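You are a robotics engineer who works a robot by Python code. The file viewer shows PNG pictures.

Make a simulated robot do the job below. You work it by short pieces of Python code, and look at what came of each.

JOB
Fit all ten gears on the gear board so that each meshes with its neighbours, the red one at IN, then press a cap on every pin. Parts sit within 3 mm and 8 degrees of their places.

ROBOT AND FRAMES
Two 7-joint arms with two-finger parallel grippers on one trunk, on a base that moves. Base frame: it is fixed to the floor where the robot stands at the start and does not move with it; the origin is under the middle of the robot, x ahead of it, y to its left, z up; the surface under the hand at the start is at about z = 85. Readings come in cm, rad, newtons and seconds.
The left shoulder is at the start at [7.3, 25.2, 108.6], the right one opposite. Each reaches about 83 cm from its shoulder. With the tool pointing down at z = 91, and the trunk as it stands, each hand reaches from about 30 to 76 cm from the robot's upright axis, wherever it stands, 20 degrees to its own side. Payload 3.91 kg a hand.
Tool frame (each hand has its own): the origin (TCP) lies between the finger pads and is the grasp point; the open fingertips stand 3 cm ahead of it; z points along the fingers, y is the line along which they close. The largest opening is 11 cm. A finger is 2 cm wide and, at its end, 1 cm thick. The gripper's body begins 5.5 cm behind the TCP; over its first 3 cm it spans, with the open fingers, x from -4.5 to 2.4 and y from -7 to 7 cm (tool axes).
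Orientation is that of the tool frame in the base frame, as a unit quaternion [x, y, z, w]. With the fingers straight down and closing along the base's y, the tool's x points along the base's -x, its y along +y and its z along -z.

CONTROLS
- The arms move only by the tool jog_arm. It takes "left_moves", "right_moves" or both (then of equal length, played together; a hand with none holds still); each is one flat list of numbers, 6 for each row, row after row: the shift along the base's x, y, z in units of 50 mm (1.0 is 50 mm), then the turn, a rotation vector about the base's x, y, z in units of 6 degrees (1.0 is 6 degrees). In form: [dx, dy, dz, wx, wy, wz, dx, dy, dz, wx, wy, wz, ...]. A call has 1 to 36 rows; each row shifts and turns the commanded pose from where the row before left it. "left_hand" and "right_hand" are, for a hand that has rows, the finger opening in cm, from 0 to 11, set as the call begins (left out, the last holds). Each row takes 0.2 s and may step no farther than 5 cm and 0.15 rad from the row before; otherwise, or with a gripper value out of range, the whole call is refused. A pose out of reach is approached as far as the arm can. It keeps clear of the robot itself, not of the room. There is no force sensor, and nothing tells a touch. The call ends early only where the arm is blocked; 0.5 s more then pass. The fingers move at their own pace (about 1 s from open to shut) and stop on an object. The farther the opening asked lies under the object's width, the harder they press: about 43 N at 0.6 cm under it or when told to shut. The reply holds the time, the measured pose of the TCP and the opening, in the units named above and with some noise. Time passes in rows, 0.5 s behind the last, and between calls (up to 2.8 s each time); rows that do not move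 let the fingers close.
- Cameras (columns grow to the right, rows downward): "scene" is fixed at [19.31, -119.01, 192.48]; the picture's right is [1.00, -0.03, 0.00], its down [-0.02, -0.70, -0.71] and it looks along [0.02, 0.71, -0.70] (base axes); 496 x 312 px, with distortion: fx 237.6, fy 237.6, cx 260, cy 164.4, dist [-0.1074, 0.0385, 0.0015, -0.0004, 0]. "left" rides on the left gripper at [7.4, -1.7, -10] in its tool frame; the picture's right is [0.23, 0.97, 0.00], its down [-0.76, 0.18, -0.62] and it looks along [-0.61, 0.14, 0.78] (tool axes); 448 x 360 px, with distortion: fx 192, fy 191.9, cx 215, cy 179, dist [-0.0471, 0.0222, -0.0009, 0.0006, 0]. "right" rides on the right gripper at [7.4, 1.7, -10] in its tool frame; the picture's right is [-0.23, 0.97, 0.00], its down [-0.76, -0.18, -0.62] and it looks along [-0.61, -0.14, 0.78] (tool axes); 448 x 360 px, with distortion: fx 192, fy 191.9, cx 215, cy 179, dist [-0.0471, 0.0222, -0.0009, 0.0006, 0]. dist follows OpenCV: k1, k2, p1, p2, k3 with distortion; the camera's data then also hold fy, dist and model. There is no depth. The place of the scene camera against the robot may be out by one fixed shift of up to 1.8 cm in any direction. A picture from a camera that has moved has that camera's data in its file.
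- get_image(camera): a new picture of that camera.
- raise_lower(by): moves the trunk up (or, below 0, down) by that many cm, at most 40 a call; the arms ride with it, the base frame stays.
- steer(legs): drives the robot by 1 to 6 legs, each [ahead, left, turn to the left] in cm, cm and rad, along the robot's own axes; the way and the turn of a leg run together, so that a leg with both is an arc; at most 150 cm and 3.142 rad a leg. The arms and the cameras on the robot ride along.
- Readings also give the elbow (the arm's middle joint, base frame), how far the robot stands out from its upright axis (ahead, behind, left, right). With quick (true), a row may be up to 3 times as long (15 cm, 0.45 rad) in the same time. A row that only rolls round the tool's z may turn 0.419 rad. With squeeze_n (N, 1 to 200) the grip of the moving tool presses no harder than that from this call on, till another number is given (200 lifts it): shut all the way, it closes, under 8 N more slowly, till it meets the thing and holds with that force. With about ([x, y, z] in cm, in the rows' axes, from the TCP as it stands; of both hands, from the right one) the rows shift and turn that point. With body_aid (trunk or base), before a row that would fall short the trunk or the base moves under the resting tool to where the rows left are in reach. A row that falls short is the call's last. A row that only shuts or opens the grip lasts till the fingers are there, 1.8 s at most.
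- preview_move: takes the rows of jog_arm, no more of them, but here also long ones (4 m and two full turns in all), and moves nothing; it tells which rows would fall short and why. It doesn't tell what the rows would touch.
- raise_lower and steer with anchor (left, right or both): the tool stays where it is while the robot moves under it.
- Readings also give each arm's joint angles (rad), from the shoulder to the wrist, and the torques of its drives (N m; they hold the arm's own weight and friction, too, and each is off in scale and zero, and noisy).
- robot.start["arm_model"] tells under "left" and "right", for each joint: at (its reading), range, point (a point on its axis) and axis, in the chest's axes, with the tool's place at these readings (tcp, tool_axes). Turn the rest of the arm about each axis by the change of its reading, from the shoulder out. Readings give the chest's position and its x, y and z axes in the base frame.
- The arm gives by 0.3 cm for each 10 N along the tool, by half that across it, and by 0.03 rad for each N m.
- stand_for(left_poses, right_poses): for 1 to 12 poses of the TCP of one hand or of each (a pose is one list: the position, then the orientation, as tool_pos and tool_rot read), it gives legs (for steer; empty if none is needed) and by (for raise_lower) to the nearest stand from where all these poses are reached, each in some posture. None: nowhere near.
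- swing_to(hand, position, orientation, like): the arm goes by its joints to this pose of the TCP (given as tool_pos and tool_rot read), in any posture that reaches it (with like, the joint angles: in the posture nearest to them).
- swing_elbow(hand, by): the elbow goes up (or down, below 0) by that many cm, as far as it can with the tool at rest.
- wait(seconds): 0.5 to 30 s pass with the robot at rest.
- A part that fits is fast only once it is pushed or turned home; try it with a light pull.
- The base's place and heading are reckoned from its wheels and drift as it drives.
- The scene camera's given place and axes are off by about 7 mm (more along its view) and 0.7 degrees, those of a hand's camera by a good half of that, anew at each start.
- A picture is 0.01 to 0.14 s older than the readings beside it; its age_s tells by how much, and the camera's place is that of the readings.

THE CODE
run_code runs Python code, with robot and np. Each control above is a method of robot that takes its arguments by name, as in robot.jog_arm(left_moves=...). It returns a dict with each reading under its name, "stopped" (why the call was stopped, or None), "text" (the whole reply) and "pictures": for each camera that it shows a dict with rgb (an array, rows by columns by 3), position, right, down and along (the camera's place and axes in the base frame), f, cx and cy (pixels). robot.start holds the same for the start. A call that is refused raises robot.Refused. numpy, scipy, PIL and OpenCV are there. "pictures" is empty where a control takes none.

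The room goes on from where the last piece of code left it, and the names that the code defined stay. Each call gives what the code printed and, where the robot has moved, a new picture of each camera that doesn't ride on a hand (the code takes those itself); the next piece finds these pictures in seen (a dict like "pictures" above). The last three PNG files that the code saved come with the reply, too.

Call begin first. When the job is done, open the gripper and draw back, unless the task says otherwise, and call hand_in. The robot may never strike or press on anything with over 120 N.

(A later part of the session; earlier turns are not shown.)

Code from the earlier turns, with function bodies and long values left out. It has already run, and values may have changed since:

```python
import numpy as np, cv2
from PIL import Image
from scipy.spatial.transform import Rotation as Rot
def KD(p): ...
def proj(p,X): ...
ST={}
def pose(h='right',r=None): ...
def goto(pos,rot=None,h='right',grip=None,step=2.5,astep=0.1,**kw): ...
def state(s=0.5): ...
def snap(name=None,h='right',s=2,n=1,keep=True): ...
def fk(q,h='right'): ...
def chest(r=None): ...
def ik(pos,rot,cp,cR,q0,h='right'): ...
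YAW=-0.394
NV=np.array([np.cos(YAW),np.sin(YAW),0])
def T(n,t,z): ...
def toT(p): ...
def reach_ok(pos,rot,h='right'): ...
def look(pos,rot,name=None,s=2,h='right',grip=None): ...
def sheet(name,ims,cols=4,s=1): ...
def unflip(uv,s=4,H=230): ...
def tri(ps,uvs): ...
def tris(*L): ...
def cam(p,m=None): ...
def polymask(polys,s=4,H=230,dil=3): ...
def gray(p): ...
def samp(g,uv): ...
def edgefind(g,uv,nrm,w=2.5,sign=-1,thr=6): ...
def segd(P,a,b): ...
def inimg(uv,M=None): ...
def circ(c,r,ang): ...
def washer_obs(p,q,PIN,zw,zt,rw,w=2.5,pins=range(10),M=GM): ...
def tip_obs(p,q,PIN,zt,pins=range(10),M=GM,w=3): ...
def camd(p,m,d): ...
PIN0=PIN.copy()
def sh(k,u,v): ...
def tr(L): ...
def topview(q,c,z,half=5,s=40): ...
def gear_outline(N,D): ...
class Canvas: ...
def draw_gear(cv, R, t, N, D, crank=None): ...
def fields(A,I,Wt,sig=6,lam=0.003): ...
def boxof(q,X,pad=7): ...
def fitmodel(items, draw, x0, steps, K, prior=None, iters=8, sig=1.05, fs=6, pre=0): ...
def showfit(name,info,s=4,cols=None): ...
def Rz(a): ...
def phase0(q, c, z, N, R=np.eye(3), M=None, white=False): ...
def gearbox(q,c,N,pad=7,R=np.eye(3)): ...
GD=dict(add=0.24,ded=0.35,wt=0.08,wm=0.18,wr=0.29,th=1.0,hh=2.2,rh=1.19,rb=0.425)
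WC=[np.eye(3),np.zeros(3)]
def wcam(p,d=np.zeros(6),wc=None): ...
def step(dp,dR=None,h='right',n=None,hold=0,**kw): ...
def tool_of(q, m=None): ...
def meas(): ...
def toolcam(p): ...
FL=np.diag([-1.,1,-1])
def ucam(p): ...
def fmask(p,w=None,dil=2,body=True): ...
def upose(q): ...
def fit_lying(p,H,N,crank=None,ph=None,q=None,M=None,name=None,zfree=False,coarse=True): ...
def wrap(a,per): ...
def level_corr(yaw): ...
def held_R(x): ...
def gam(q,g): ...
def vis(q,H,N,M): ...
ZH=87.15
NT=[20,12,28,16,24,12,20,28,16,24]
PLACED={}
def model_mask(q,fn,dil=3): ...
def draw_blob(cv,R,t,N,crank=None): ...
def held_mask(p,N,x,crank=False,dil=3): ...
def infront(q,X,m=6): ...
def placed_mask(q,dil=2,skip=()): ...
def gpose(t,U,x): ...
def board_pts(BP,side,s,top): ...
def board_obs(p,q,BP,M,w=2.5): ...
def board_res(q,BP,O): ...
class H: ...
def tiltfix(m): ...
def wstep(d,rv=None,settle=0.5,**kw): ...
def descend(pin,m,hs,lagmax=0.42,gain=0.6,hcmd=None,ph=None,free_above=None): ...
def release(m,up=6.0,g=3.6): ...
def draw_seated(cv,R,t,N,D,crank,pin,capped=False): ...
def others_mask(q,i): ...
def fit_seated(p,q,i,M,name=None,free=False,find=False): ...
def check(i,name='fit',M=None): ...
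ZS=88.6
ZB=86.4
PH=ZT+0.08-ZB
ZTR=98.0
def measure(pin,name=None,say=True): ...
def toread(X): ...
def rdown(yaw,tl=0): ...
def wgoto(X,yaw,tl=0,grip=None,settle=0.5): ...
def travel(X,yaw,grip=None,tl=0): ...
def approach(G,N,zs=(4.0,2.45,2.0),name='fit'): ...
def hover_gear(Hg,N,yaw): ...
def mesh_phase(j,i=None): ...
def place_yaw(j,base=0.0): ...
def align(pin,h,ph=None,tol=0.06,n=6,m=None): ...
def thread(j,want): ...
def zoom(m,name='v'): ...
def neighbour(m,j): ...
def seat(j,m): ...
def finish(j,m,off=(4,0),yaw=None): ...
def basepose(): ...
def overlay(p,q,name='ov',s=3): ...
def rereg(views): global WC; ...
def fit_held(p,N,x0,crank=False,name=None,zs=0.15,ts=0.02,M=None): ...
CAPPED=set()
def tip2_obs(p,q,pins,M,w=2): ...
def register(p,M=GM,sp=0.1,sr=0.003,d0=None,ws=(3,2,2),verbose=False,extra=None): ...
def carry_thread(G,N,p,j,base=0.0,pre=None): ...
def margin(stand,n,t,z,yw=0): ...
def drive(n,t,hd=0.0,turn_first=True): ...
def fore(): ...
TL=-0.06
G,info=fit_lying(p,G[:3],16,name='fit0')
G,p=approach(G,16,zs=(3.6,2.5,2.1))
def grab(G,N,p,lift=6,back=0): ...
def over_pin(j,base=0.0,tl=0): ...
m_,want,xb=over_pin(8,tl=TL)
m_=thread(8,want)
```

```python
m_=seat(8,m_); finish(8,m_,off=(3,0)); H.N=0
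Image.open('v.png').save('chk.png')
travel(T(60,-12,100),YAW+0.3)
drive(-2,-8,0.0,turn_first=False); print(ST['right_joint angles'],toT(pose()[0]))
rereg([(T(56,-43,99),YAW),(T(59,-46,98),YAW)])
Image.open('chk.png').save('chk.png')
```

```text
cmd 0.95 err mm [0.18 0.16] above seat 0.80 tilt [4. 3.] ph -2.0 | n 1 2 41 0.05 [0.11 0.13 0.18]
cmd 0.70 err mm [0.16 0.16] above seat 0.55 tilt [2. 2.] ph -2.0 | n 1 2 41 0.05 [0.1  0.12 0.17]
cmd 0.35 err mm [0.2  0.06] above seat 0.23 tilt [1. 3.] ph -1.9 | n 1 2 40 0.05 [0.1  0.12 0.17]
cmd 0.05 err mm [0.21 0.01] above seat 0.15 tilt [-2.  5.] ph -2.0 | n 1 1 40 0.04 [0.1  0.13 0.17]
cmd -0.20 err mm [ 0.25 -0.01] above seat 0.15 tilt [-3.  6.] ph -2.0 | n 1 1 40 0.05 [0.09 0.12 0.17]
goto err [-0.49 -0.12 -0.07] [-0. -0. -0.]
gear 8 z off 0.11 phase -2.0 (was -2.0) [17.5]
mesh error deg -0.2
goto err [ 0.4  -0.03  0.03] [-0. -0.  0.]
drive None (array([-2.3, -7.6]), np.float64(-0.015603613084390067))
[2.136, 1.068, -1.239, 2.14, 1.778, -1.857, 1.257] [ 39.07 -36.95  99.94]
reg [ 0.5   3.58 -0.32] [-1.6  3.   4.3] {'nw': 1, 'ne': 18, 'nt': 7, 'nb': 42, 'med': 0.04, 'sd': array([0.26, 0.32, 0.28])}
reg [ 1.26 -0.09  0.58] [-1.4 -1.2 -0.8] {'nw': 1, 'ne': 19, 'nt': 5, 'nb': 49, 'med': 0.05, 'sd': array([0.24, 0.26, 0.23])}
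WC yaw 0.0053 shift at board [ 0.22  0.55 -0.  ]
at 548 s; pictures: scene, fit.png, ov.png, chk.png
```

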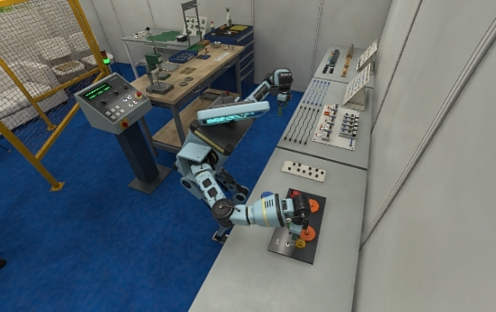

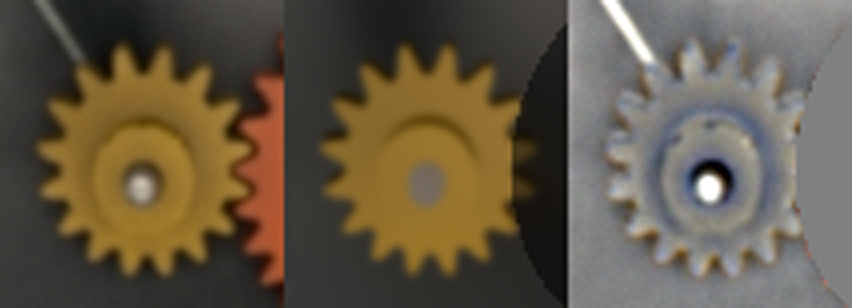

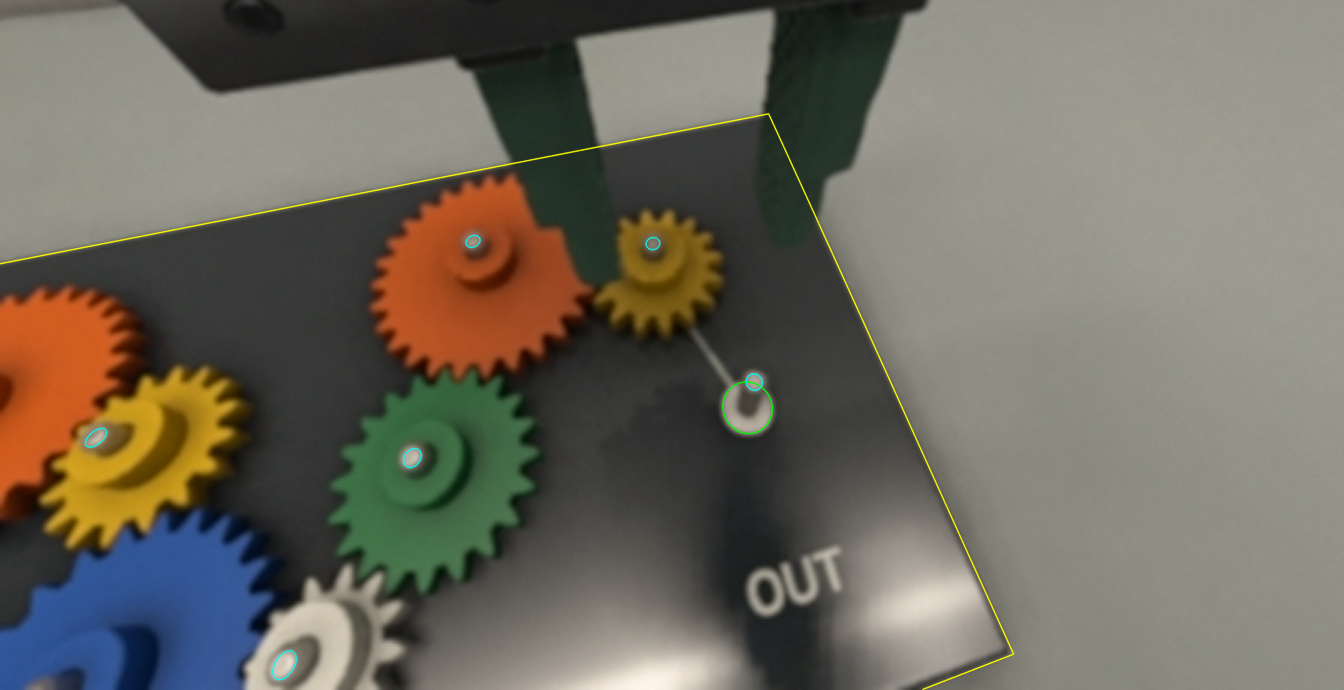

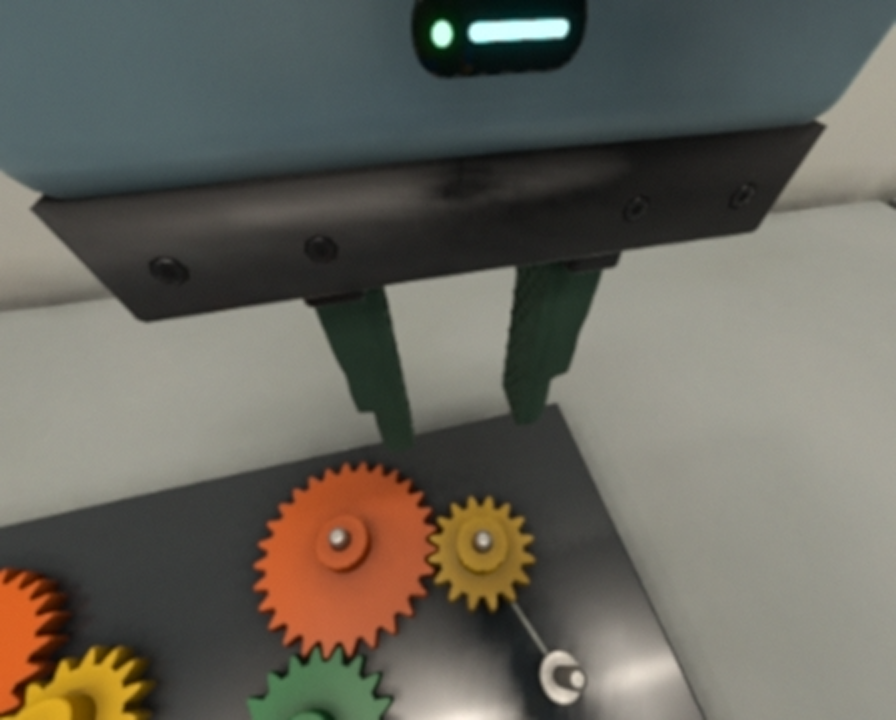

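```python
G=hover_gear(T(37.84,-23.2,0),24,YAW)
G,p=approach(G,24)
```

```text
gear at [ 37.98 -23.15  87.15] ph -6.6 [9.92]
rel [ 0.23 -0.15 -7.8 ] z 94.9 cost [9.] move [ 0.23 -0.13 -3.75]
rel [ 0.02 -0.02 -4.2 ] z 91.37 cost [9.5] move [ 0.01 -0.02 -1.77]
rel [ 0.08  0.11 -2.51] z 89.66 cost [9.1] move [ 0.07  0.12 -0.51]
rel [ 0.02 -0.03 -2.01] z 89.16 89.13 cost [9.9] tilt [-0.  0.]
at 556 s; pictures: scene, fit0.png, v.png, fit.png
```

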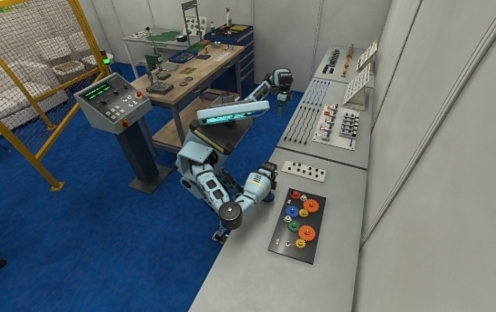

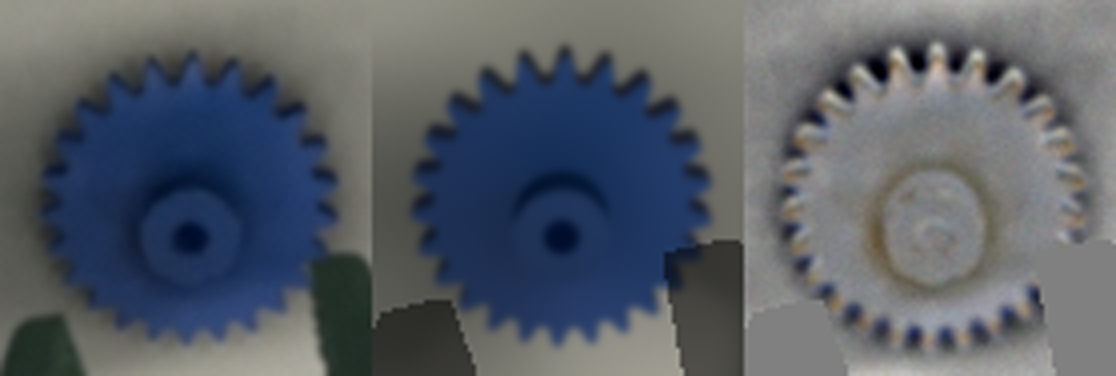

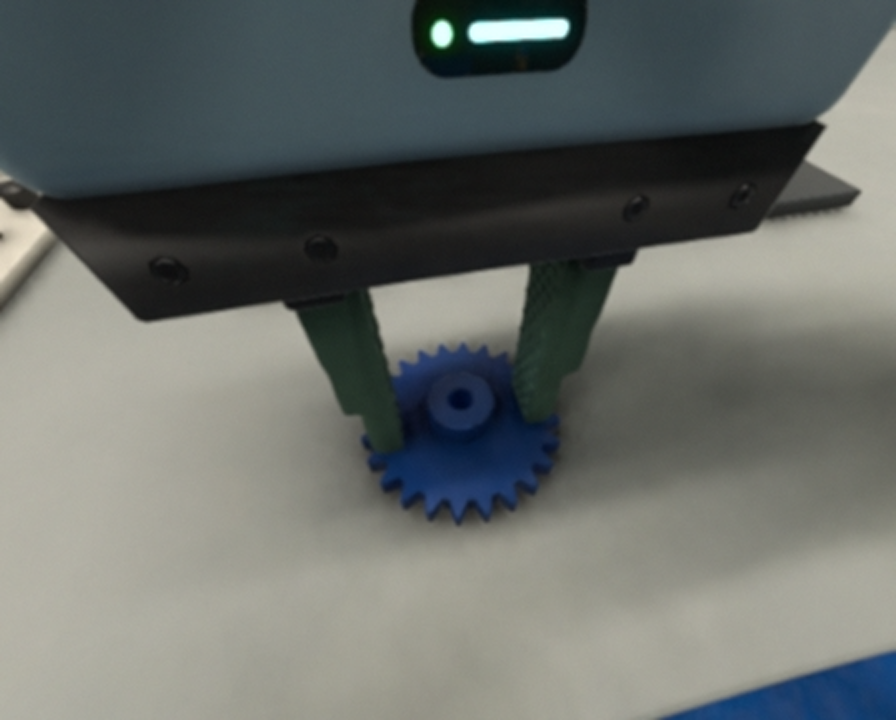

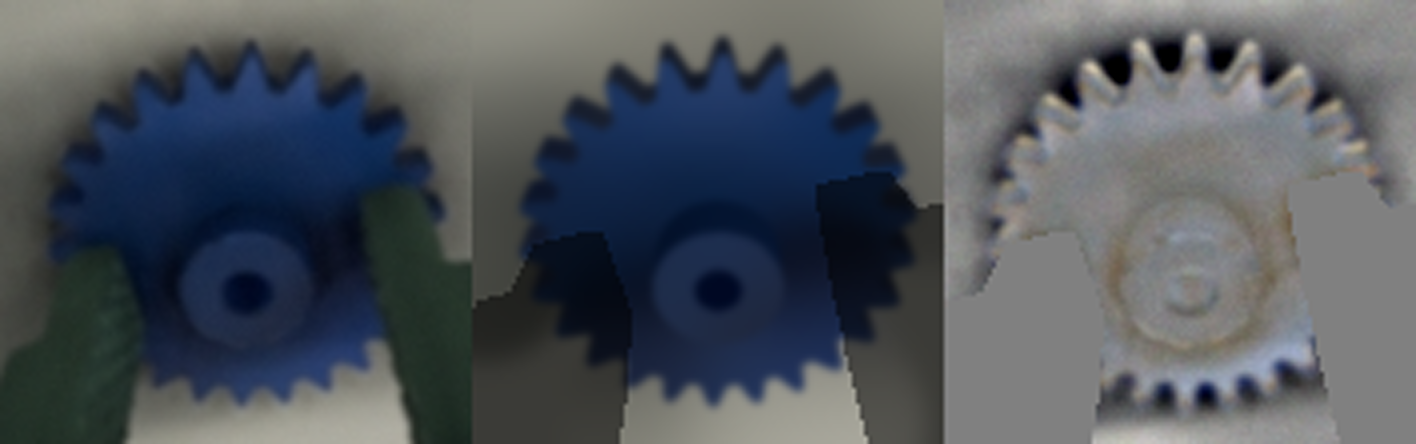

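```python
m_,want=carry_thread(G,24,p,9)
```

```text
grip 2.27
grip 2.27
held [0.022, 0.0, -1.994, 0.0, -0.001, 0.275, 0.0] 
 -> [0.076, -0.028, -1.99, 0.0, -0.001, 0.279, 0.0] [7.93]
 free [0.078, -0.037, -1.962, 0.007, 0.013, 0.28, 0.0] [7.71]
yaw off -1.6
err mm [0.07 1.03] above seat 4.86 tilt [ 0. -3.] ph -8.2 | n 0 3 32 0.05 [0.41 0.31 0.34]
 board fixed z [0.059, -0.049, -1.985, -0.0, -0.001, 0.274, 0.0] [9.4]
 board free [0.025, -0.015, -1.885, -0.001, 0.019, 0.278, 0.0] [9.39]
err mm [0.51 1.12] above seat 4.86 tilt [ 1. -2.] ph -8.3 | n 0 3 32 0.06 [0.41 0.31 0.34]
err mm [0.41 1.2 ] above seat 3.76 tilt [ 2. -2.] ph -8.4 | n 0 3 25 0.05 [0.44 0.29 0.29]
err mm [0.62 1.2 ] above seat 3.78 tilt [ 1. -2.] ph -8.4 | n 0 3 25 0.06 [0.42 0.29 0.31]
err mm [-0.47  0.75] above seat 3.66 tilt [ 2. -2.] ph -8.3 | n 0 3 25 0.05 [0.41 0.29 0.3 ]
err mm [-0.45 -0.04] above seat 3.61 tilt [ 2. -3.] ph -7.8 | n 0 3 19 0.08 [0.48 0.32 0.32]
cmd 3.37 err mm [-0.06 -0.18] above seat 3.42 tilt [ 1. -1.] ph -8.4 | n 0 3 17 0.08 [0.41 0.29 0.3 ]
cmd 3.12 err mm [-0.36  0.76] above seat 3.14 tilt [ 1. -1.] ph -8.3 | n 0 3 16 0.08 [0.41 0.29 0.3 ]
cmd 2.87 err mm [1.28 0.24] above seat 2.93 tilt [ 1. -1.] ph -8.3 | n 0 3 16 0.08 [0.41 0.27 0.29]
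cmd 2.57 err mm [0.03 0.18] above seat 2.53 tilt [ 0. -4.] ph -7.8 | n 0 3 16 0.07 [0.4  0.27 0.28]
cmd 2.17 err mm [0.2  0.11] above seat 2.12 tilt [6. 0.] ph -8.4 | n 0 3 15 0.1 [0.4  0.26 0.26]
cmd 1.70 err mm [-0.05  0.25] above seat 1.64 tilt [ 7. -2.] ph -8.3 | n 0 3 16 0.07 [0.4  0.25 0.24]
cmd 1.30 err mm [0.17 0.32] above seat 1.18 tilt [ 7. -1.] ph -7.9 | n 0 2 17 0.08 [0.43 0.24 0.25]
neighbour z 0.11 phase -1.4 (was -2.0) [10.2]
at 577 s; pictures: scene, v.png, fit.png
```

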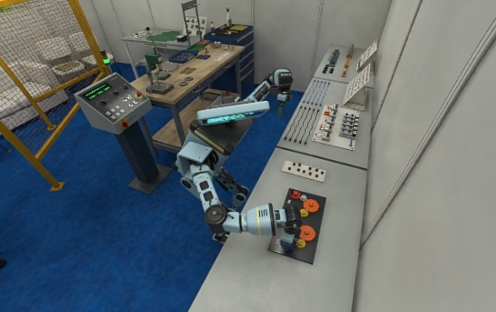

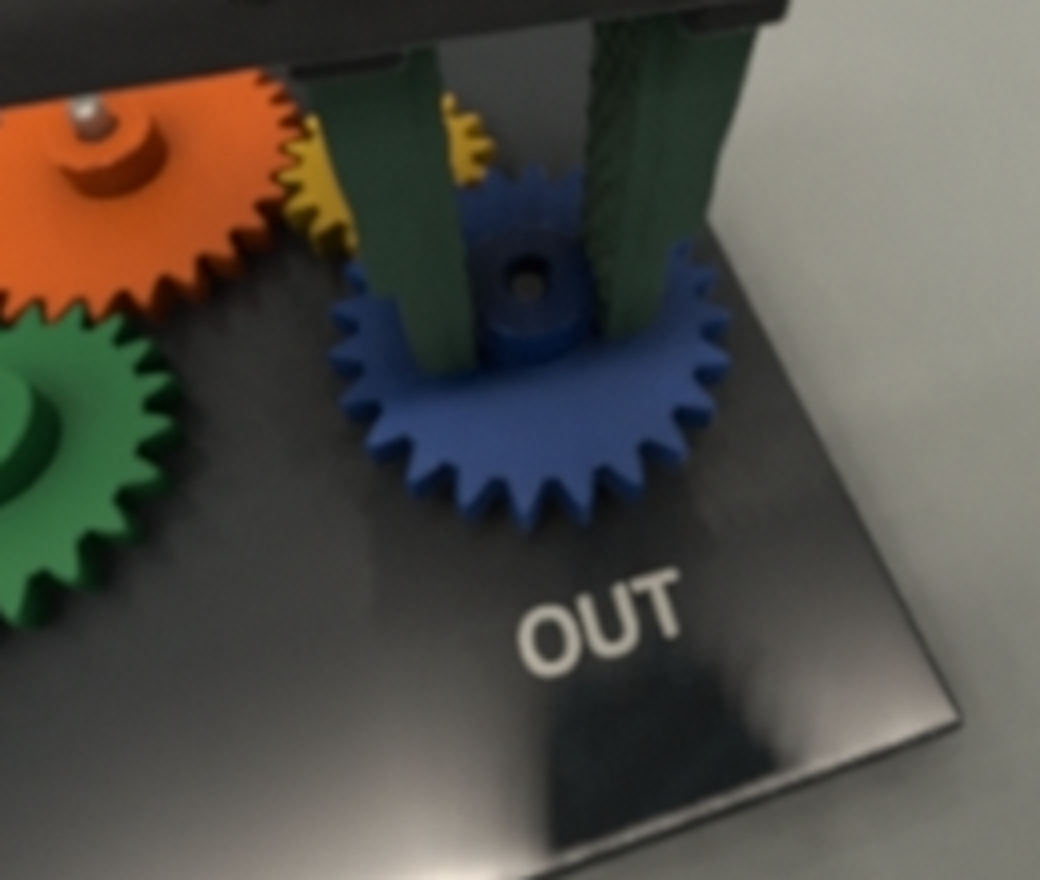

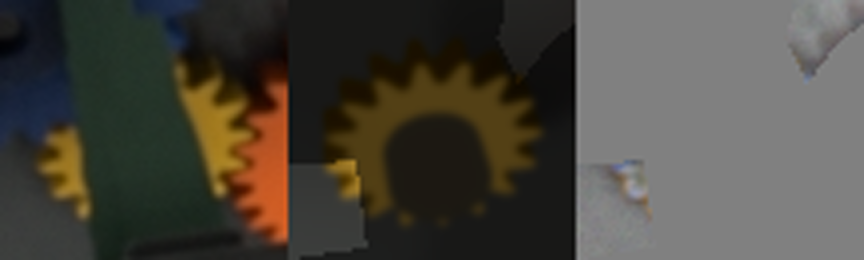

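```python
m_=seat(9,m_); finish(9,m_,off=(3,0)); H.N=0
INS=[]
for n,t,z,yw,tl in[(57,-44,98,0,0),(57,-34,98,0,0),(57,-22,98,0,0),(49,-22,98,0,-0.25),(49,-34,97,0,-0.3),(51,-46,97,0,-0.3),(58,-40,98,1.2,0),(58,-24,98,-1.2,0),(55,-32,106,0,0.1)]:
    try: travel(T(n,t,max(z,ZTR-0.6)),YAW+yw,grip=11,tl=tl)
    except RuntimeError as e: print(str(e)[:200]); continue
    p=snap(); p['wc']=[WC[0].copy(),WC[1].copy()]; d,info=register(p,fmask(p),verbose=True); INS.append((p,wcam(p,d)))
sheet('v',[p['rgb'][:230][::-1,::-1] for p,q in INS[:4]],2,2)
sheet('w',[p['rgb'][:230][::-1,::-1] for p,q in INS[4:]],2,2)
```

```text
cmd 0.95 err mm [-0.4   0.34] above seat 0.83 tilt [ 5. -0.] ph -7.8 | n 0 1 16 0.07 [0.59 0.32 0.36]
cmd 0.70 err mm [-0.14  0.36] above seat 0.61 tilt [ 5. -0.] ph -7.8 | n 0 1 16 0.09 [0.59 0.3  0.33]
cmd 0.35 err mm [-0.3  -0.25] above seat 0.27 tilt [5. 1.] ph -7.8 | n 0 1 16 0.07 [0.57 0.29 0.33]
cmd 0.05 err mm [ 0.25 -0.  ] above seat 0.08 tilt [4. 0.] ph -7.9 | n 0 1 15 0.06 [0.55 0.27 0.31]
cmd -0.20 err mm [-0.01  0.18] above seat 0.01 tilt [4. 1.] ph -7.9 | n 0 1 15 0.06 [0.55 0.28 0.32]
goto err [ 0.26 -0.09  0.12] [0. 0. 0.]
gear 9 z off 0.04 phase -7.9 (was -7.9) [12.1]
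mesh error deg 0.3
reg [-0.69 -0.23 -0.04] [-0.2  2.   0.4] {'nw': 0, 'ne': 0, 'nt': 7, 'nb': 47, 'med': 0.05, 'sd': array([0.36, 0.32, 0.28])}
reg [-1.01  0.34 -0.44] [-0.   0.8  4. ] {'nw': 0, 'ne': 0, 'nt': 8, 'nb': 64, 'med': 0.03, 'sd': array([0.27, 0.31, 0.11])}
reg [-1.51 -0.37  0.61] [ 1.6 -0.8  1.2] {'nw': 0, 'ne': 0, 'nt': 9, 'nb': 75, 'med': 0.06, 'sd': array([0.26, 0.3 , 0.24])}
goto err [ 0.21 -0.28  0.15] [0.   0.   0.01]
reg [-1.43  1.65 -0.27] [ 0.6 -0.2  2.8] {'nw': 0, 'ne': 0, 'nt': 6, 'nb': 61, 'med': 0.01, 'sd': array([0.42, 0.46, 0.47])}
reg [ 0.4  -0.21 -0.62] [ 1.4 -0.   1.1] {'nw': 0, 'ne': 0, 'nt': 8, 'nb': 76, 'med': 0.02, 'sd': array([0.31, 0.39, 0.18])}
reg [-0.08 -1.23 -0.2 ] [0.6 3.6 0.5] {'nw': 0, 'ne': 0, 'nt': 7, 'nb': 65, 'med': 0.02, 'sd': array([0.36, 0.38, 0.34])}
reg [-0.88 -1.01  0.08] [-0.6  3.6  1.6] {'nw': 0, 'ne': 0, 'nt': 7, 'nb': 56, 'med': 0.03, 'sd': array([0.39, 0.31, 0.2 ])}
reg [-1.48  1.35 -0.6 ] [0.8 1.8 3.2] {'nw': 0, 'ne': 0, 'nt': 6, 'nb': 42, 'med': 0.04, 'sd': array([0.39, 0.32, 0.17])}
reg [ 0.03 -0.31 -0.04] [ 0.1 -0.6  1.2] {'nw': 0, 'ne': 0, 'nt': 8, 'nb': 11, 'med': 0.04, 'sd': array([0.52, 0.54, 0.53])}
at 611 s; pictures: scene, fit.png, v.png, w.png
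```

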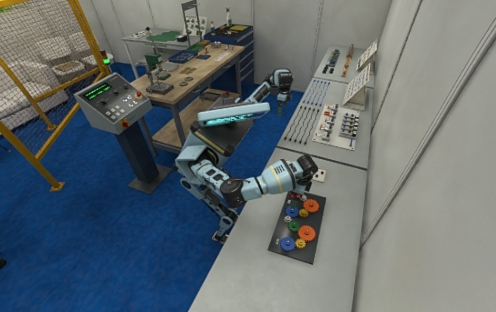

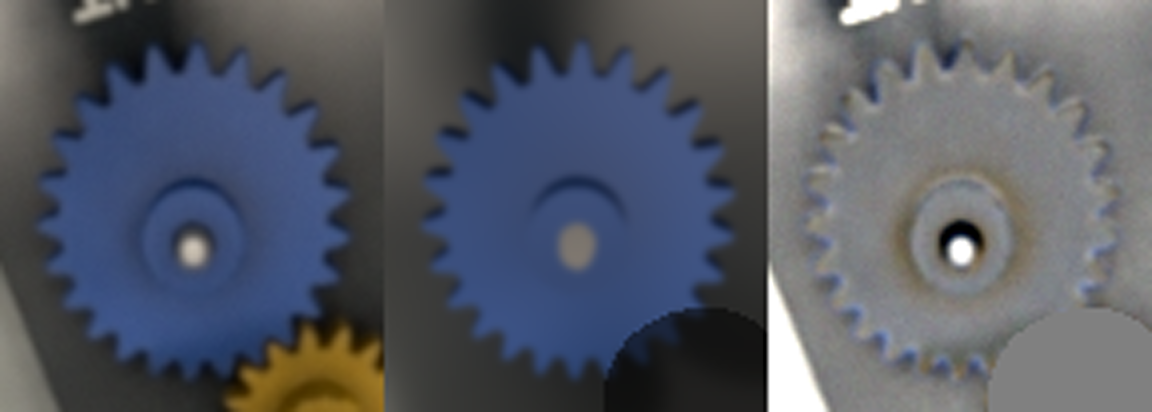

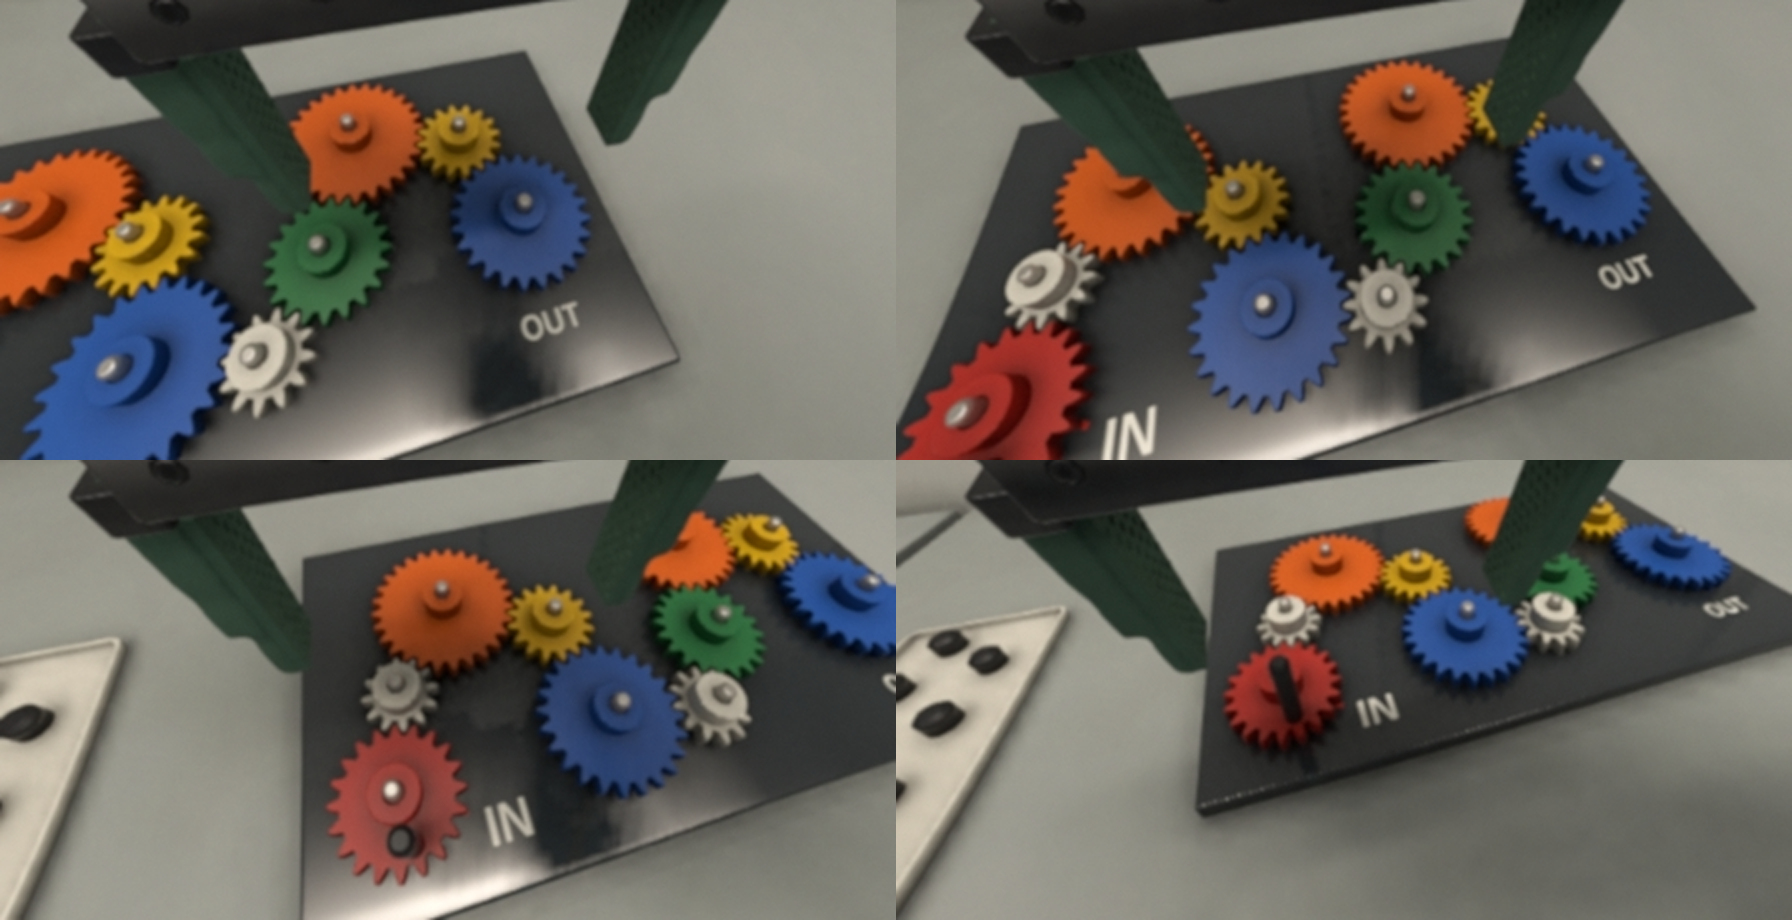

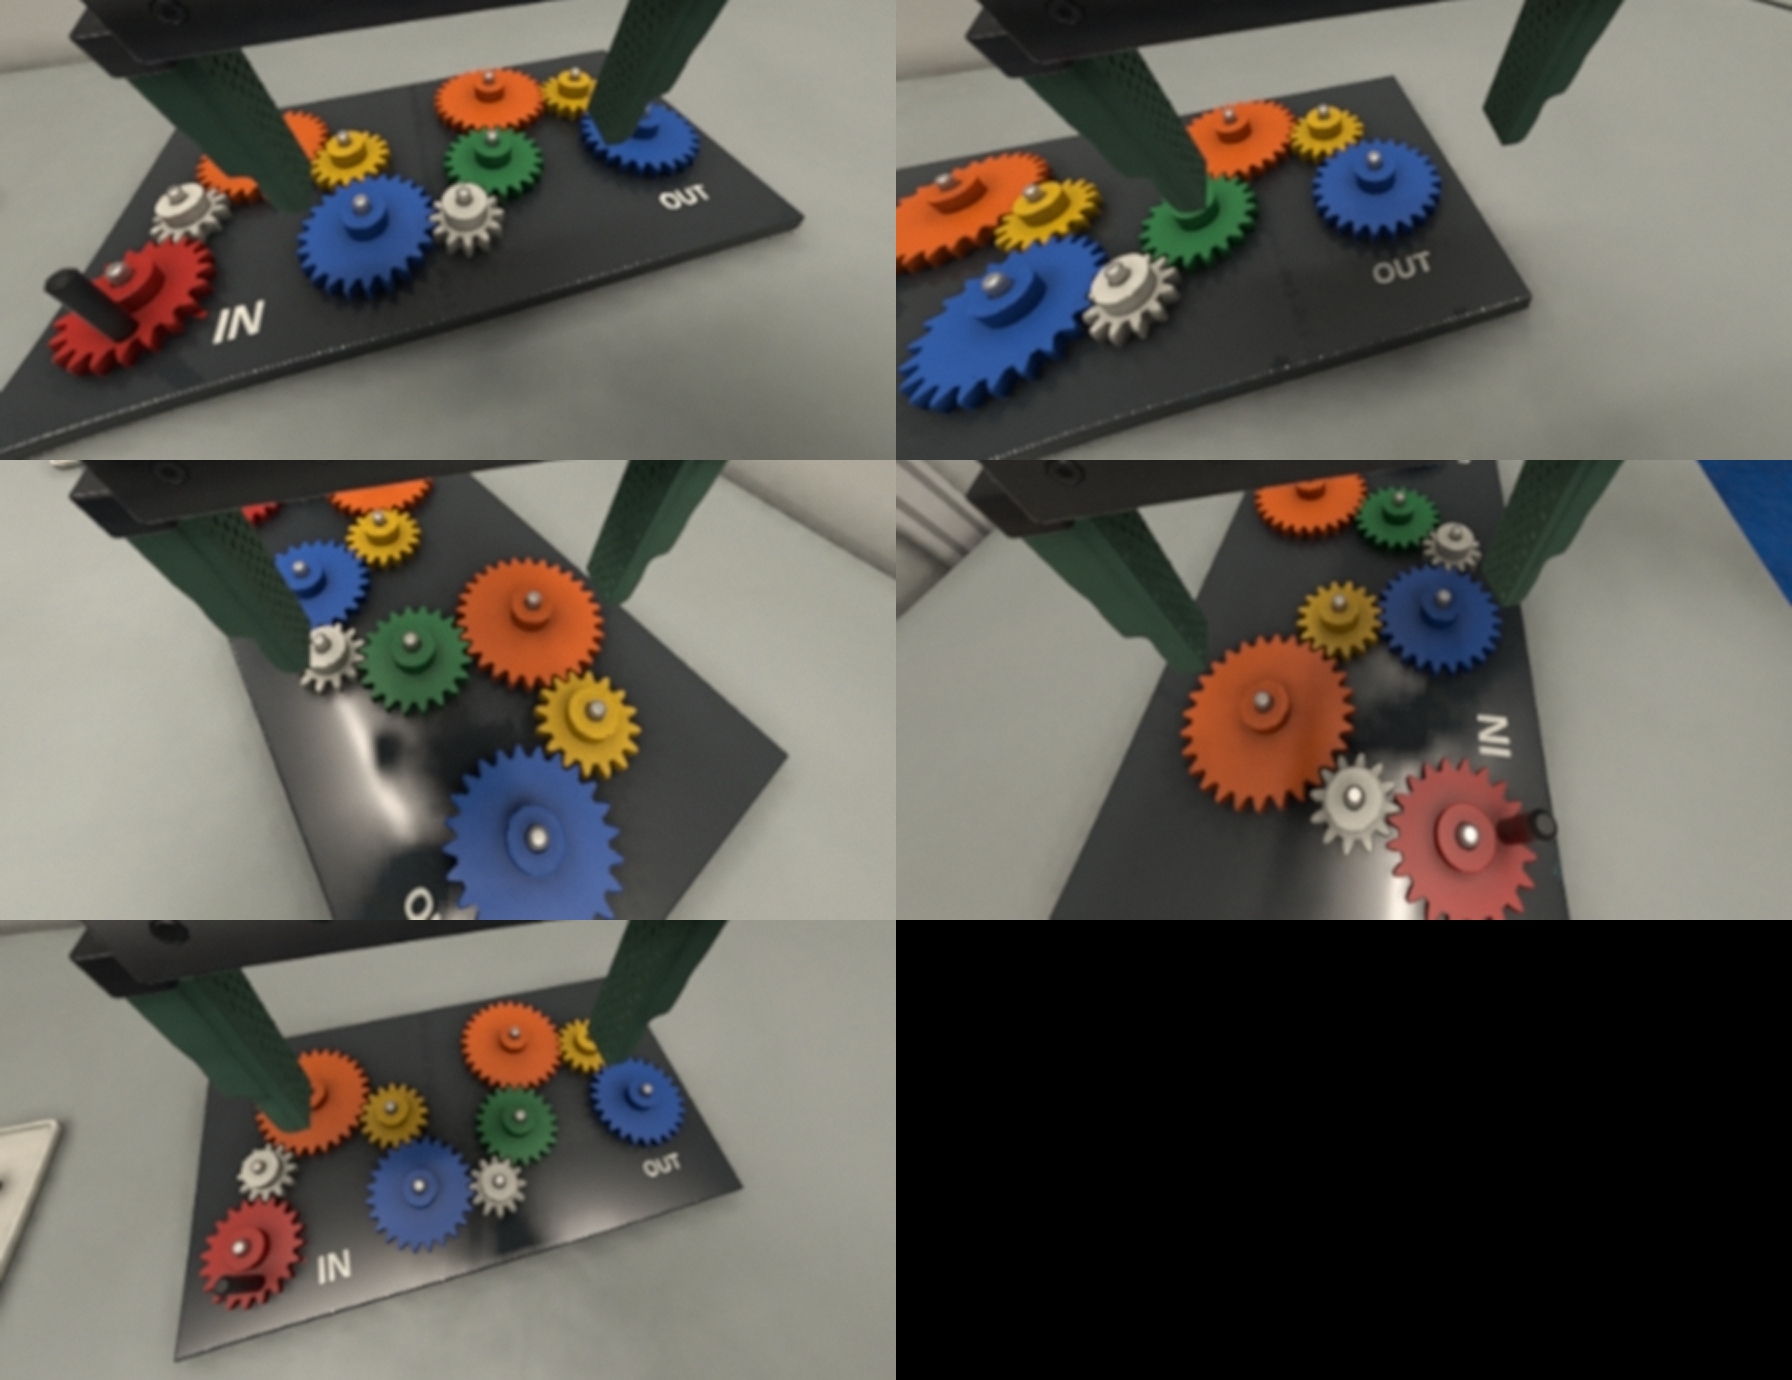

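```python
def fit_train(VS,show_=False):
    for i in range(10):
        g=PLACED[i]; cr='crank' in g; N=NT[i]; c=np.r_[PIN0[i],ZS]
        items=[]
        for p,q in VS:
            M=fmask(p)
            if infront(q,c) and vis(q,c,N,M)>0.75 and np.linalg.norm(q['position']-c)<30: items.append((gam(q,1.5),gearbox(q,c,N),M|others_mask(q,i)))
        def dr(cv,x,j):
            draw_seated(cv,Rot.from_rotvec([x[5],x[6],0]).as_matrix()@Rz(x[3]),x[:3],N,GD,x[4]-x[3] if cr else None,i)
            if i in CAPPED: draw_cap(cv,np.eye(3),np.r_[PIN0[i],CAPZ[i]],CD,5)
        x,info=fitmodel(items,dr,np.r_[c,g['ph'],g.get('crank',0),0,0],[.03,.03,.06,.01,.02*cr,.015,.015],8,iters=8)
        g['ph']=x[3]; g['z']=x[2]
        print(i,N,len(items),'xy off mm',((x[:2]-PIN0[i])*10).round(1),'hub top %.2f'%x[2],'tilt deg',np.degrees(x[5:]).round(1),'mesh err mm %.2f'%(wrap(g['ph']-mesh_phase(i),2*np.pi/N)*1.5*N if i else 0))
fit_train(INS)
for stand in[(3,-4,0.15),(4,-3,0.1),(2,-6,0.25),(5,-4,0.15)]:
    print(stand,[margin(stand,n,t,z) for n,t in[(66,9),(45,6),(52.5,-17.9),(52.9,-34.6),(56.7,-47.5),(63.9,-39)] for z in(89,98)])
```

```text
0 20 4 xy off mm [-0.2  0.3] hub top 88.72 tilt deg [ 0.1 -0.2] mesh err mm 0.00
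1 12 5 xy off mm [0.3 0.2] hub top 88.74 tilt deg [ 0.2 -0.8] mesh err mm -0.19
2 28 3 xy off mm [0.5 0. ] hub top 88.71 tilt deg [-0.1 -0.2] mesh err mm -0.01
3 16 8 xy off mm [ 0.5 -0.3] hub top 88.71 tilt deg [-0.  -0.2] mesh err mm 0.14
4 24 7 xy off mm [0.2 0.1] hub top 88.71 tilt deg [0.1 0.4] mesh err mm 0.08
5 12 8 xy off mm [-0.1 -0. ] hub top 88.74 tilt deg [-0.5 -0.8] mesh err mm -0.05
6 20 8 xy off mm [ 0.1 -0.3] hub top 88.73 tilt deg [-0.2  0.3] mesh err mm -0.16
7 28 2 xy off mm [ 0.  -0.2] hub top 88.71 tilt deg [ 0.  -0.3] mesh err mm -0.01
8 16 3 xy off mm [0.1 0.1] hub top 88.75 tilt deg [-0.3 -0.3] mesh err mm -0.05
9 24 3 xy off mm [ 0. -0.] hub top 88.75 tilt deg [-0.4  0.6] mesh err mm 0.15
(3, -4, 0.15) ['0.10(0.3)', '   -     ', '0.54(1.7)', '0.47(1.7)', '0.52(2.0)', '0.40(1.9)', '0.46(2.0)', '0.28(2.0)', '0.45(1.7)', '0.24(1.6)', '0.48(1.5)', '0.32(1.4)']
(4, -3, 0.1) ['0.08(0.4)', '   -     ', '0.51(1.7)', '0.48(1.7)', '0.52(2.0)', '0.40(1.9)', '0.47(2.0)', '0.29(1.9)', '0.46(1.7)', '0.25(1.6)', '0.48(1.5)', '0.33(1.4)']
(2, -6, 0.25) ['0.25(0.5)', '0.18(0.3)', '0.56(1.7)', '0.47(1.7)', '0.49(2.0)', '0.38(2.0)', '0.45(2.0)', '0.25(2.0)', '0.45(1.7)', '0.20(1.7)', '0.47(1.5)', '0.29(1.5)']
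(5, -4, 0.15) ['0.24(0.7)', '0.20(0.6)', '0.53(1.8)', '0.48(1.7)', '0.46(2.1)', '0.39(2.0)', '0.44(2.1)', '0.27(2.0)', '0.45(1.8)', '0.22(1.7)', '0.47(1.6)', '0.31(1.5)']
at 611 s; pictures: none, as the robot has not moved
```

```python
ZS=88.72; ZB=86.52
travel(T(46,-28,100),YAW)
drive(5,-5,0.25)
rereg([(T(57,-24,99),YAW),(T(58,-36,98),YAW)])
CV=[]
for n,t,z,yw,tl in[(50,3,98,0.25,0),(60,4,96,0.25,0),(52,4,93,0.25,0),(45,4,93,0.25,0),(55,-1,93,1.2,-0.2),(42,4,92.5,0.25,-0.4)]:
    try:
        if not CV: travel(T(n,t,z),YAW+yw,tl=tl)
        else: wgoto(T(n,t,z),YAW+yw,tl)
    except RuntimeError as e: print(str(e)[:200]); continue
    p=snap(); p['wc']=[WC[0].copy(),WC[1].copy()]; CV.append(p)
sheet('v',[p['rgb'][:230][::-1,::-1] for p in CV],2,2)
```

```text
goto err [ 0.08 -0.26 -0.17] [ 0.  0. -0.]
drive None (array([ 5.18, -5.66]), np.float64(0.2652557547472484))
reg [-1.37  0.74 -0.16] [-1.6 -1.  -0.2] {'nw': 0, 'ne': 0, 'nt': 9, 'nb': 72, 'med': 0.06, 'sd': array([0.32, 0.36, 0.26])}
reg [ 0.27 -0.18 -0.07] [-0.4 -0.1 -1.1] {'nw': 0, 'ne': 0, 'nt': 8, 'nb': 77, 'med': 0.05, 'sd': array([0.28, 0.26, 0.11])}
WC yaw 0.0045 shift at board [ 0.16  0.49 -0.  ]
goto err [0.03 0.28 0.14] [-0. -0. -0.]
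goto err [ 0.02 -0.25 -0.3 ] [-0. -0. -0.]
at 636 s; pictures: scene, ov.png, v.png
```

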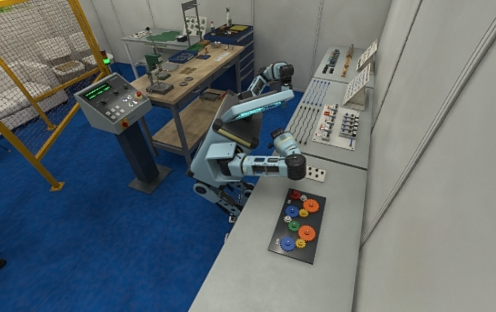

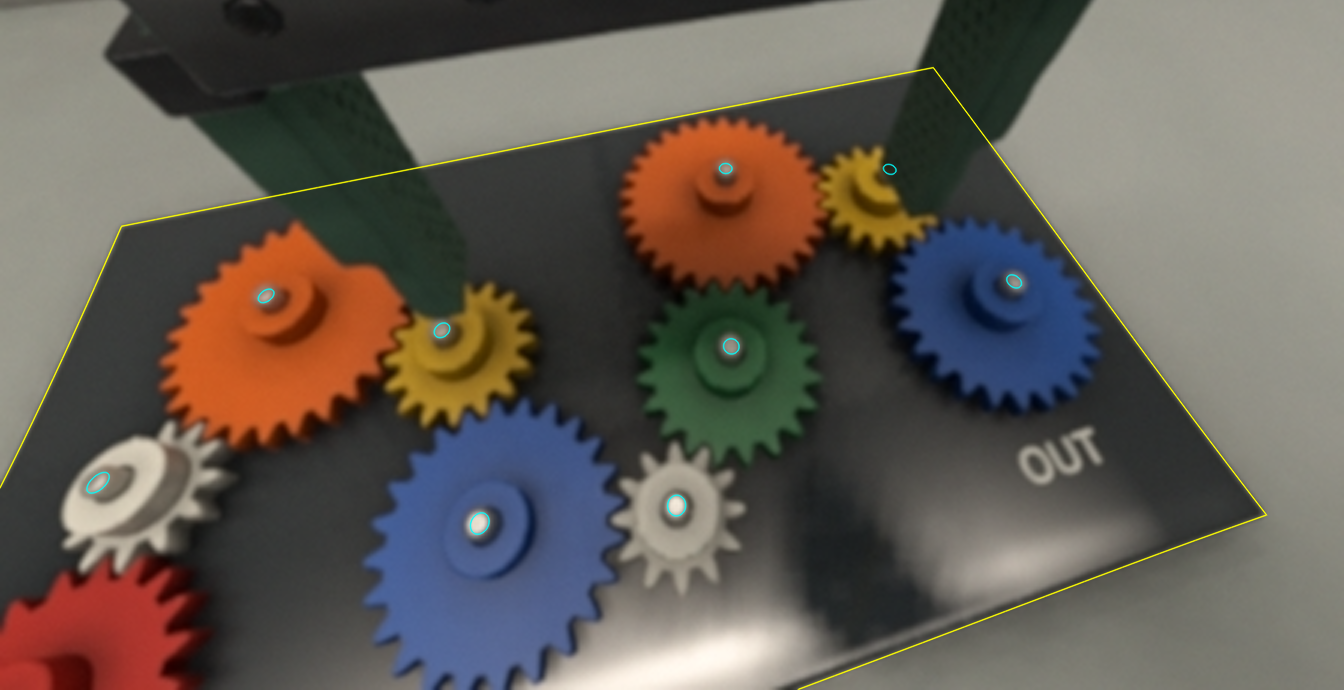

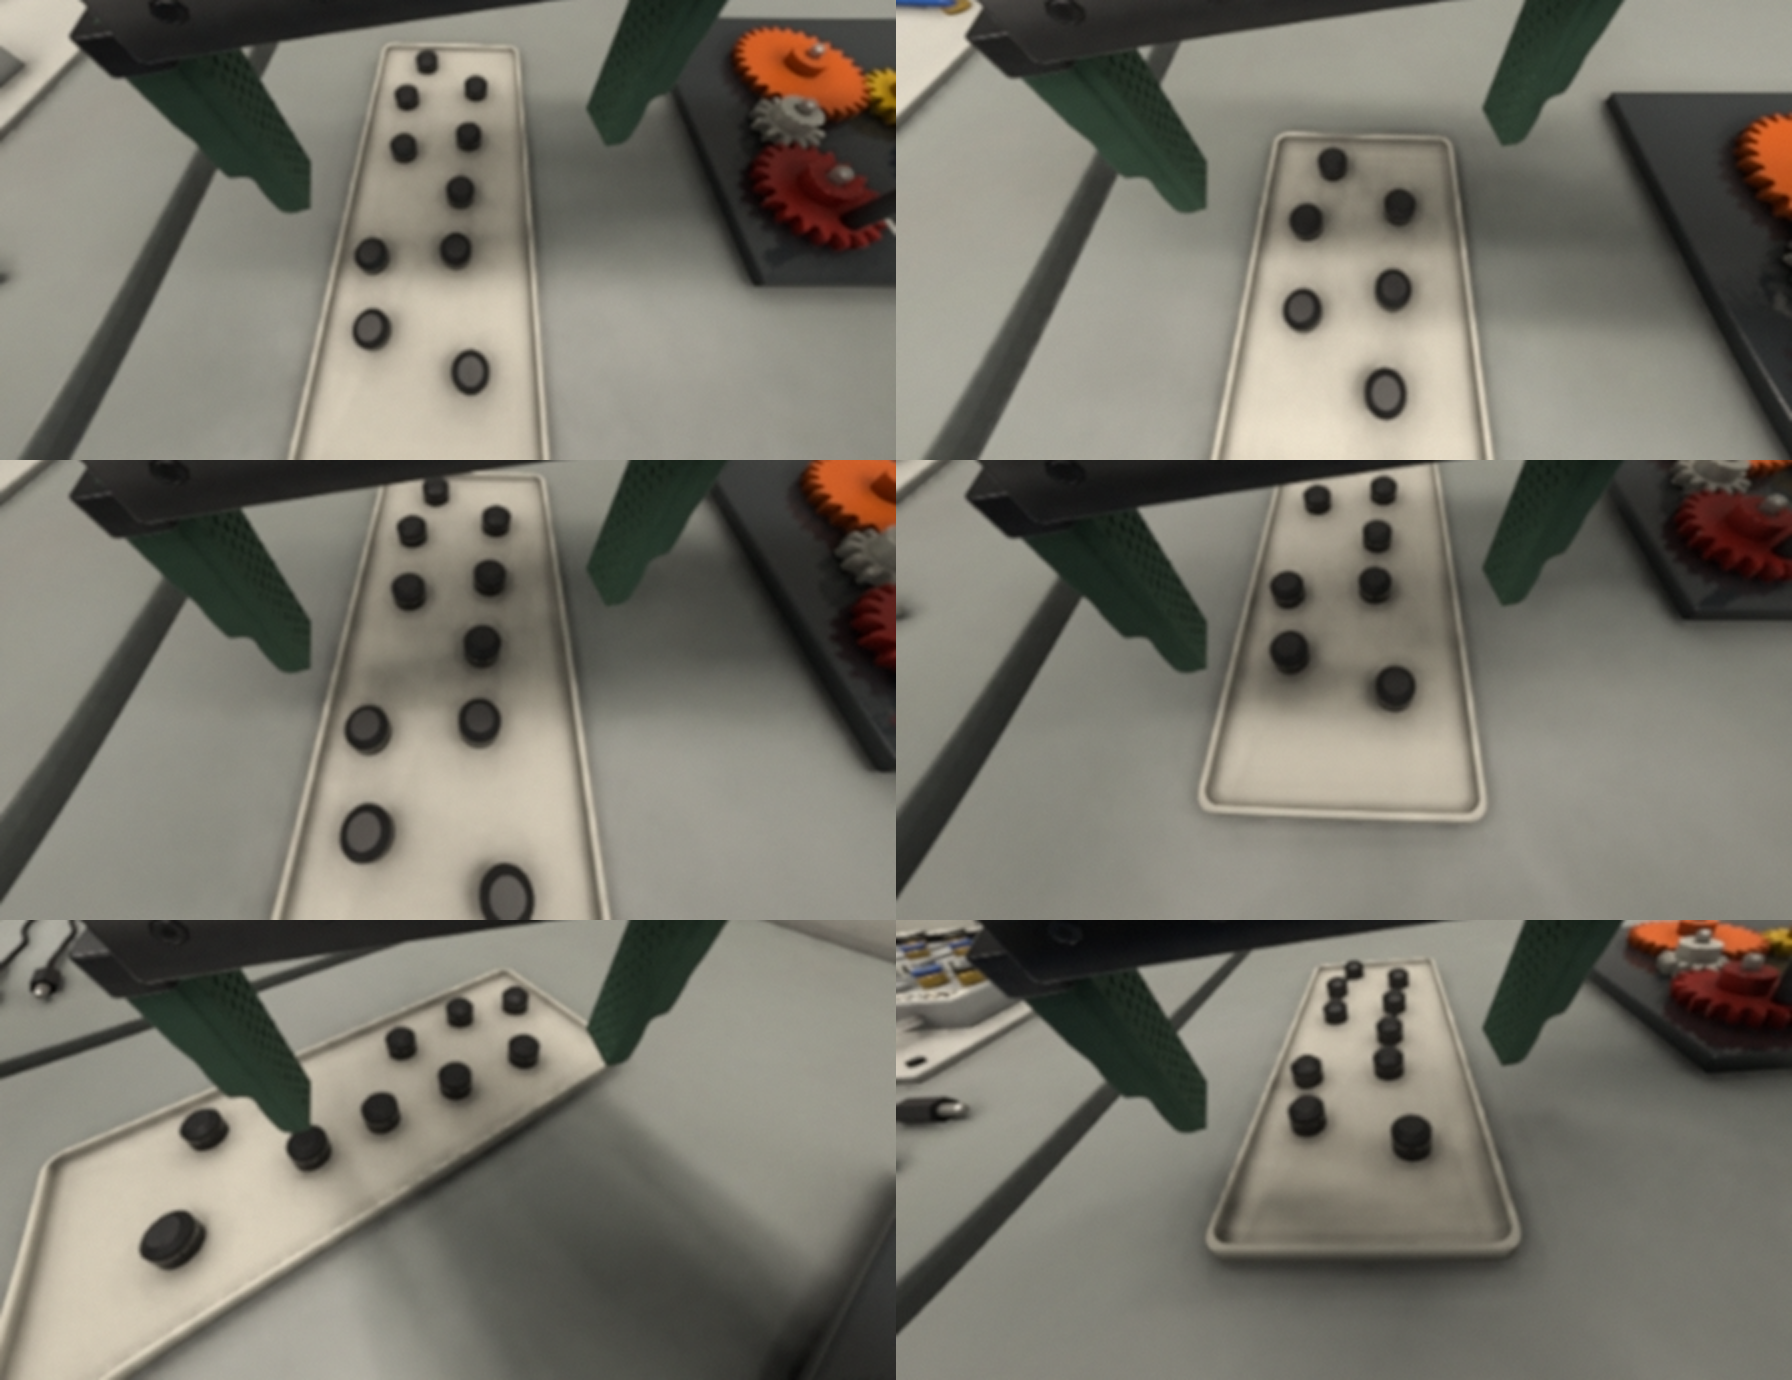

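```python
def crop(p,uv,r=22,s=10,g=0.6):
    u,v=np.round(uv).astype(int); im=cv2.getRectSubPix(np.asarray(p['rgb']),(2*r+1,2*r+1),(float(u),float(v)))
    return cv2.resize((255*(im/255.)**g).astype(np.uint8),None,fx=s,fy=s,interpolation=cv2.INTER_CUBIC)[::-1,::-1]
def trc(L):
    ps=[wcam(CV[k]) for k,_,_ in L]; uv=[sh(*l) for l in L]
    X=tri(ps,uv); print(toT(X),[round(float(np.linalg.norm(proj(p,X)-u)),1) for p,u in zip(ps,uv)]); return X
c0=trc([(0,471,371),(2,508,897),(3,1396,684),(4,169,1233),(5,1411,1128)])
c1=trc([(0,371,327),(2,366,830),(3,1290,647),(5,1306,1107)])
tc=trc([(0,519,47),(1,1451,140),(2,544,477),(4,606,1064),(5,1433,961)])
sheet('a',[crop(CV[k],sh(k,u,v)) for k,u,v in[(5,1411,1137),(5,1306,1114),(4,172,1238),(4,380,1111),(3,1396,688),(2,366,832),(2,479,722),(1,1385,392)]],4)
```

```text
[43.62  2.06 86.49] [1.9, 0.8, 0.4, 1.6, 0.6]
[45.2   6.9  86.59] [1.2, 1.7, 0.3, 0.3]
[64.81 -1.35 86.1 ] [2.1, 3.5, 1.8, 7.6, 1.0]
at 636 s; pictures: a.png
```

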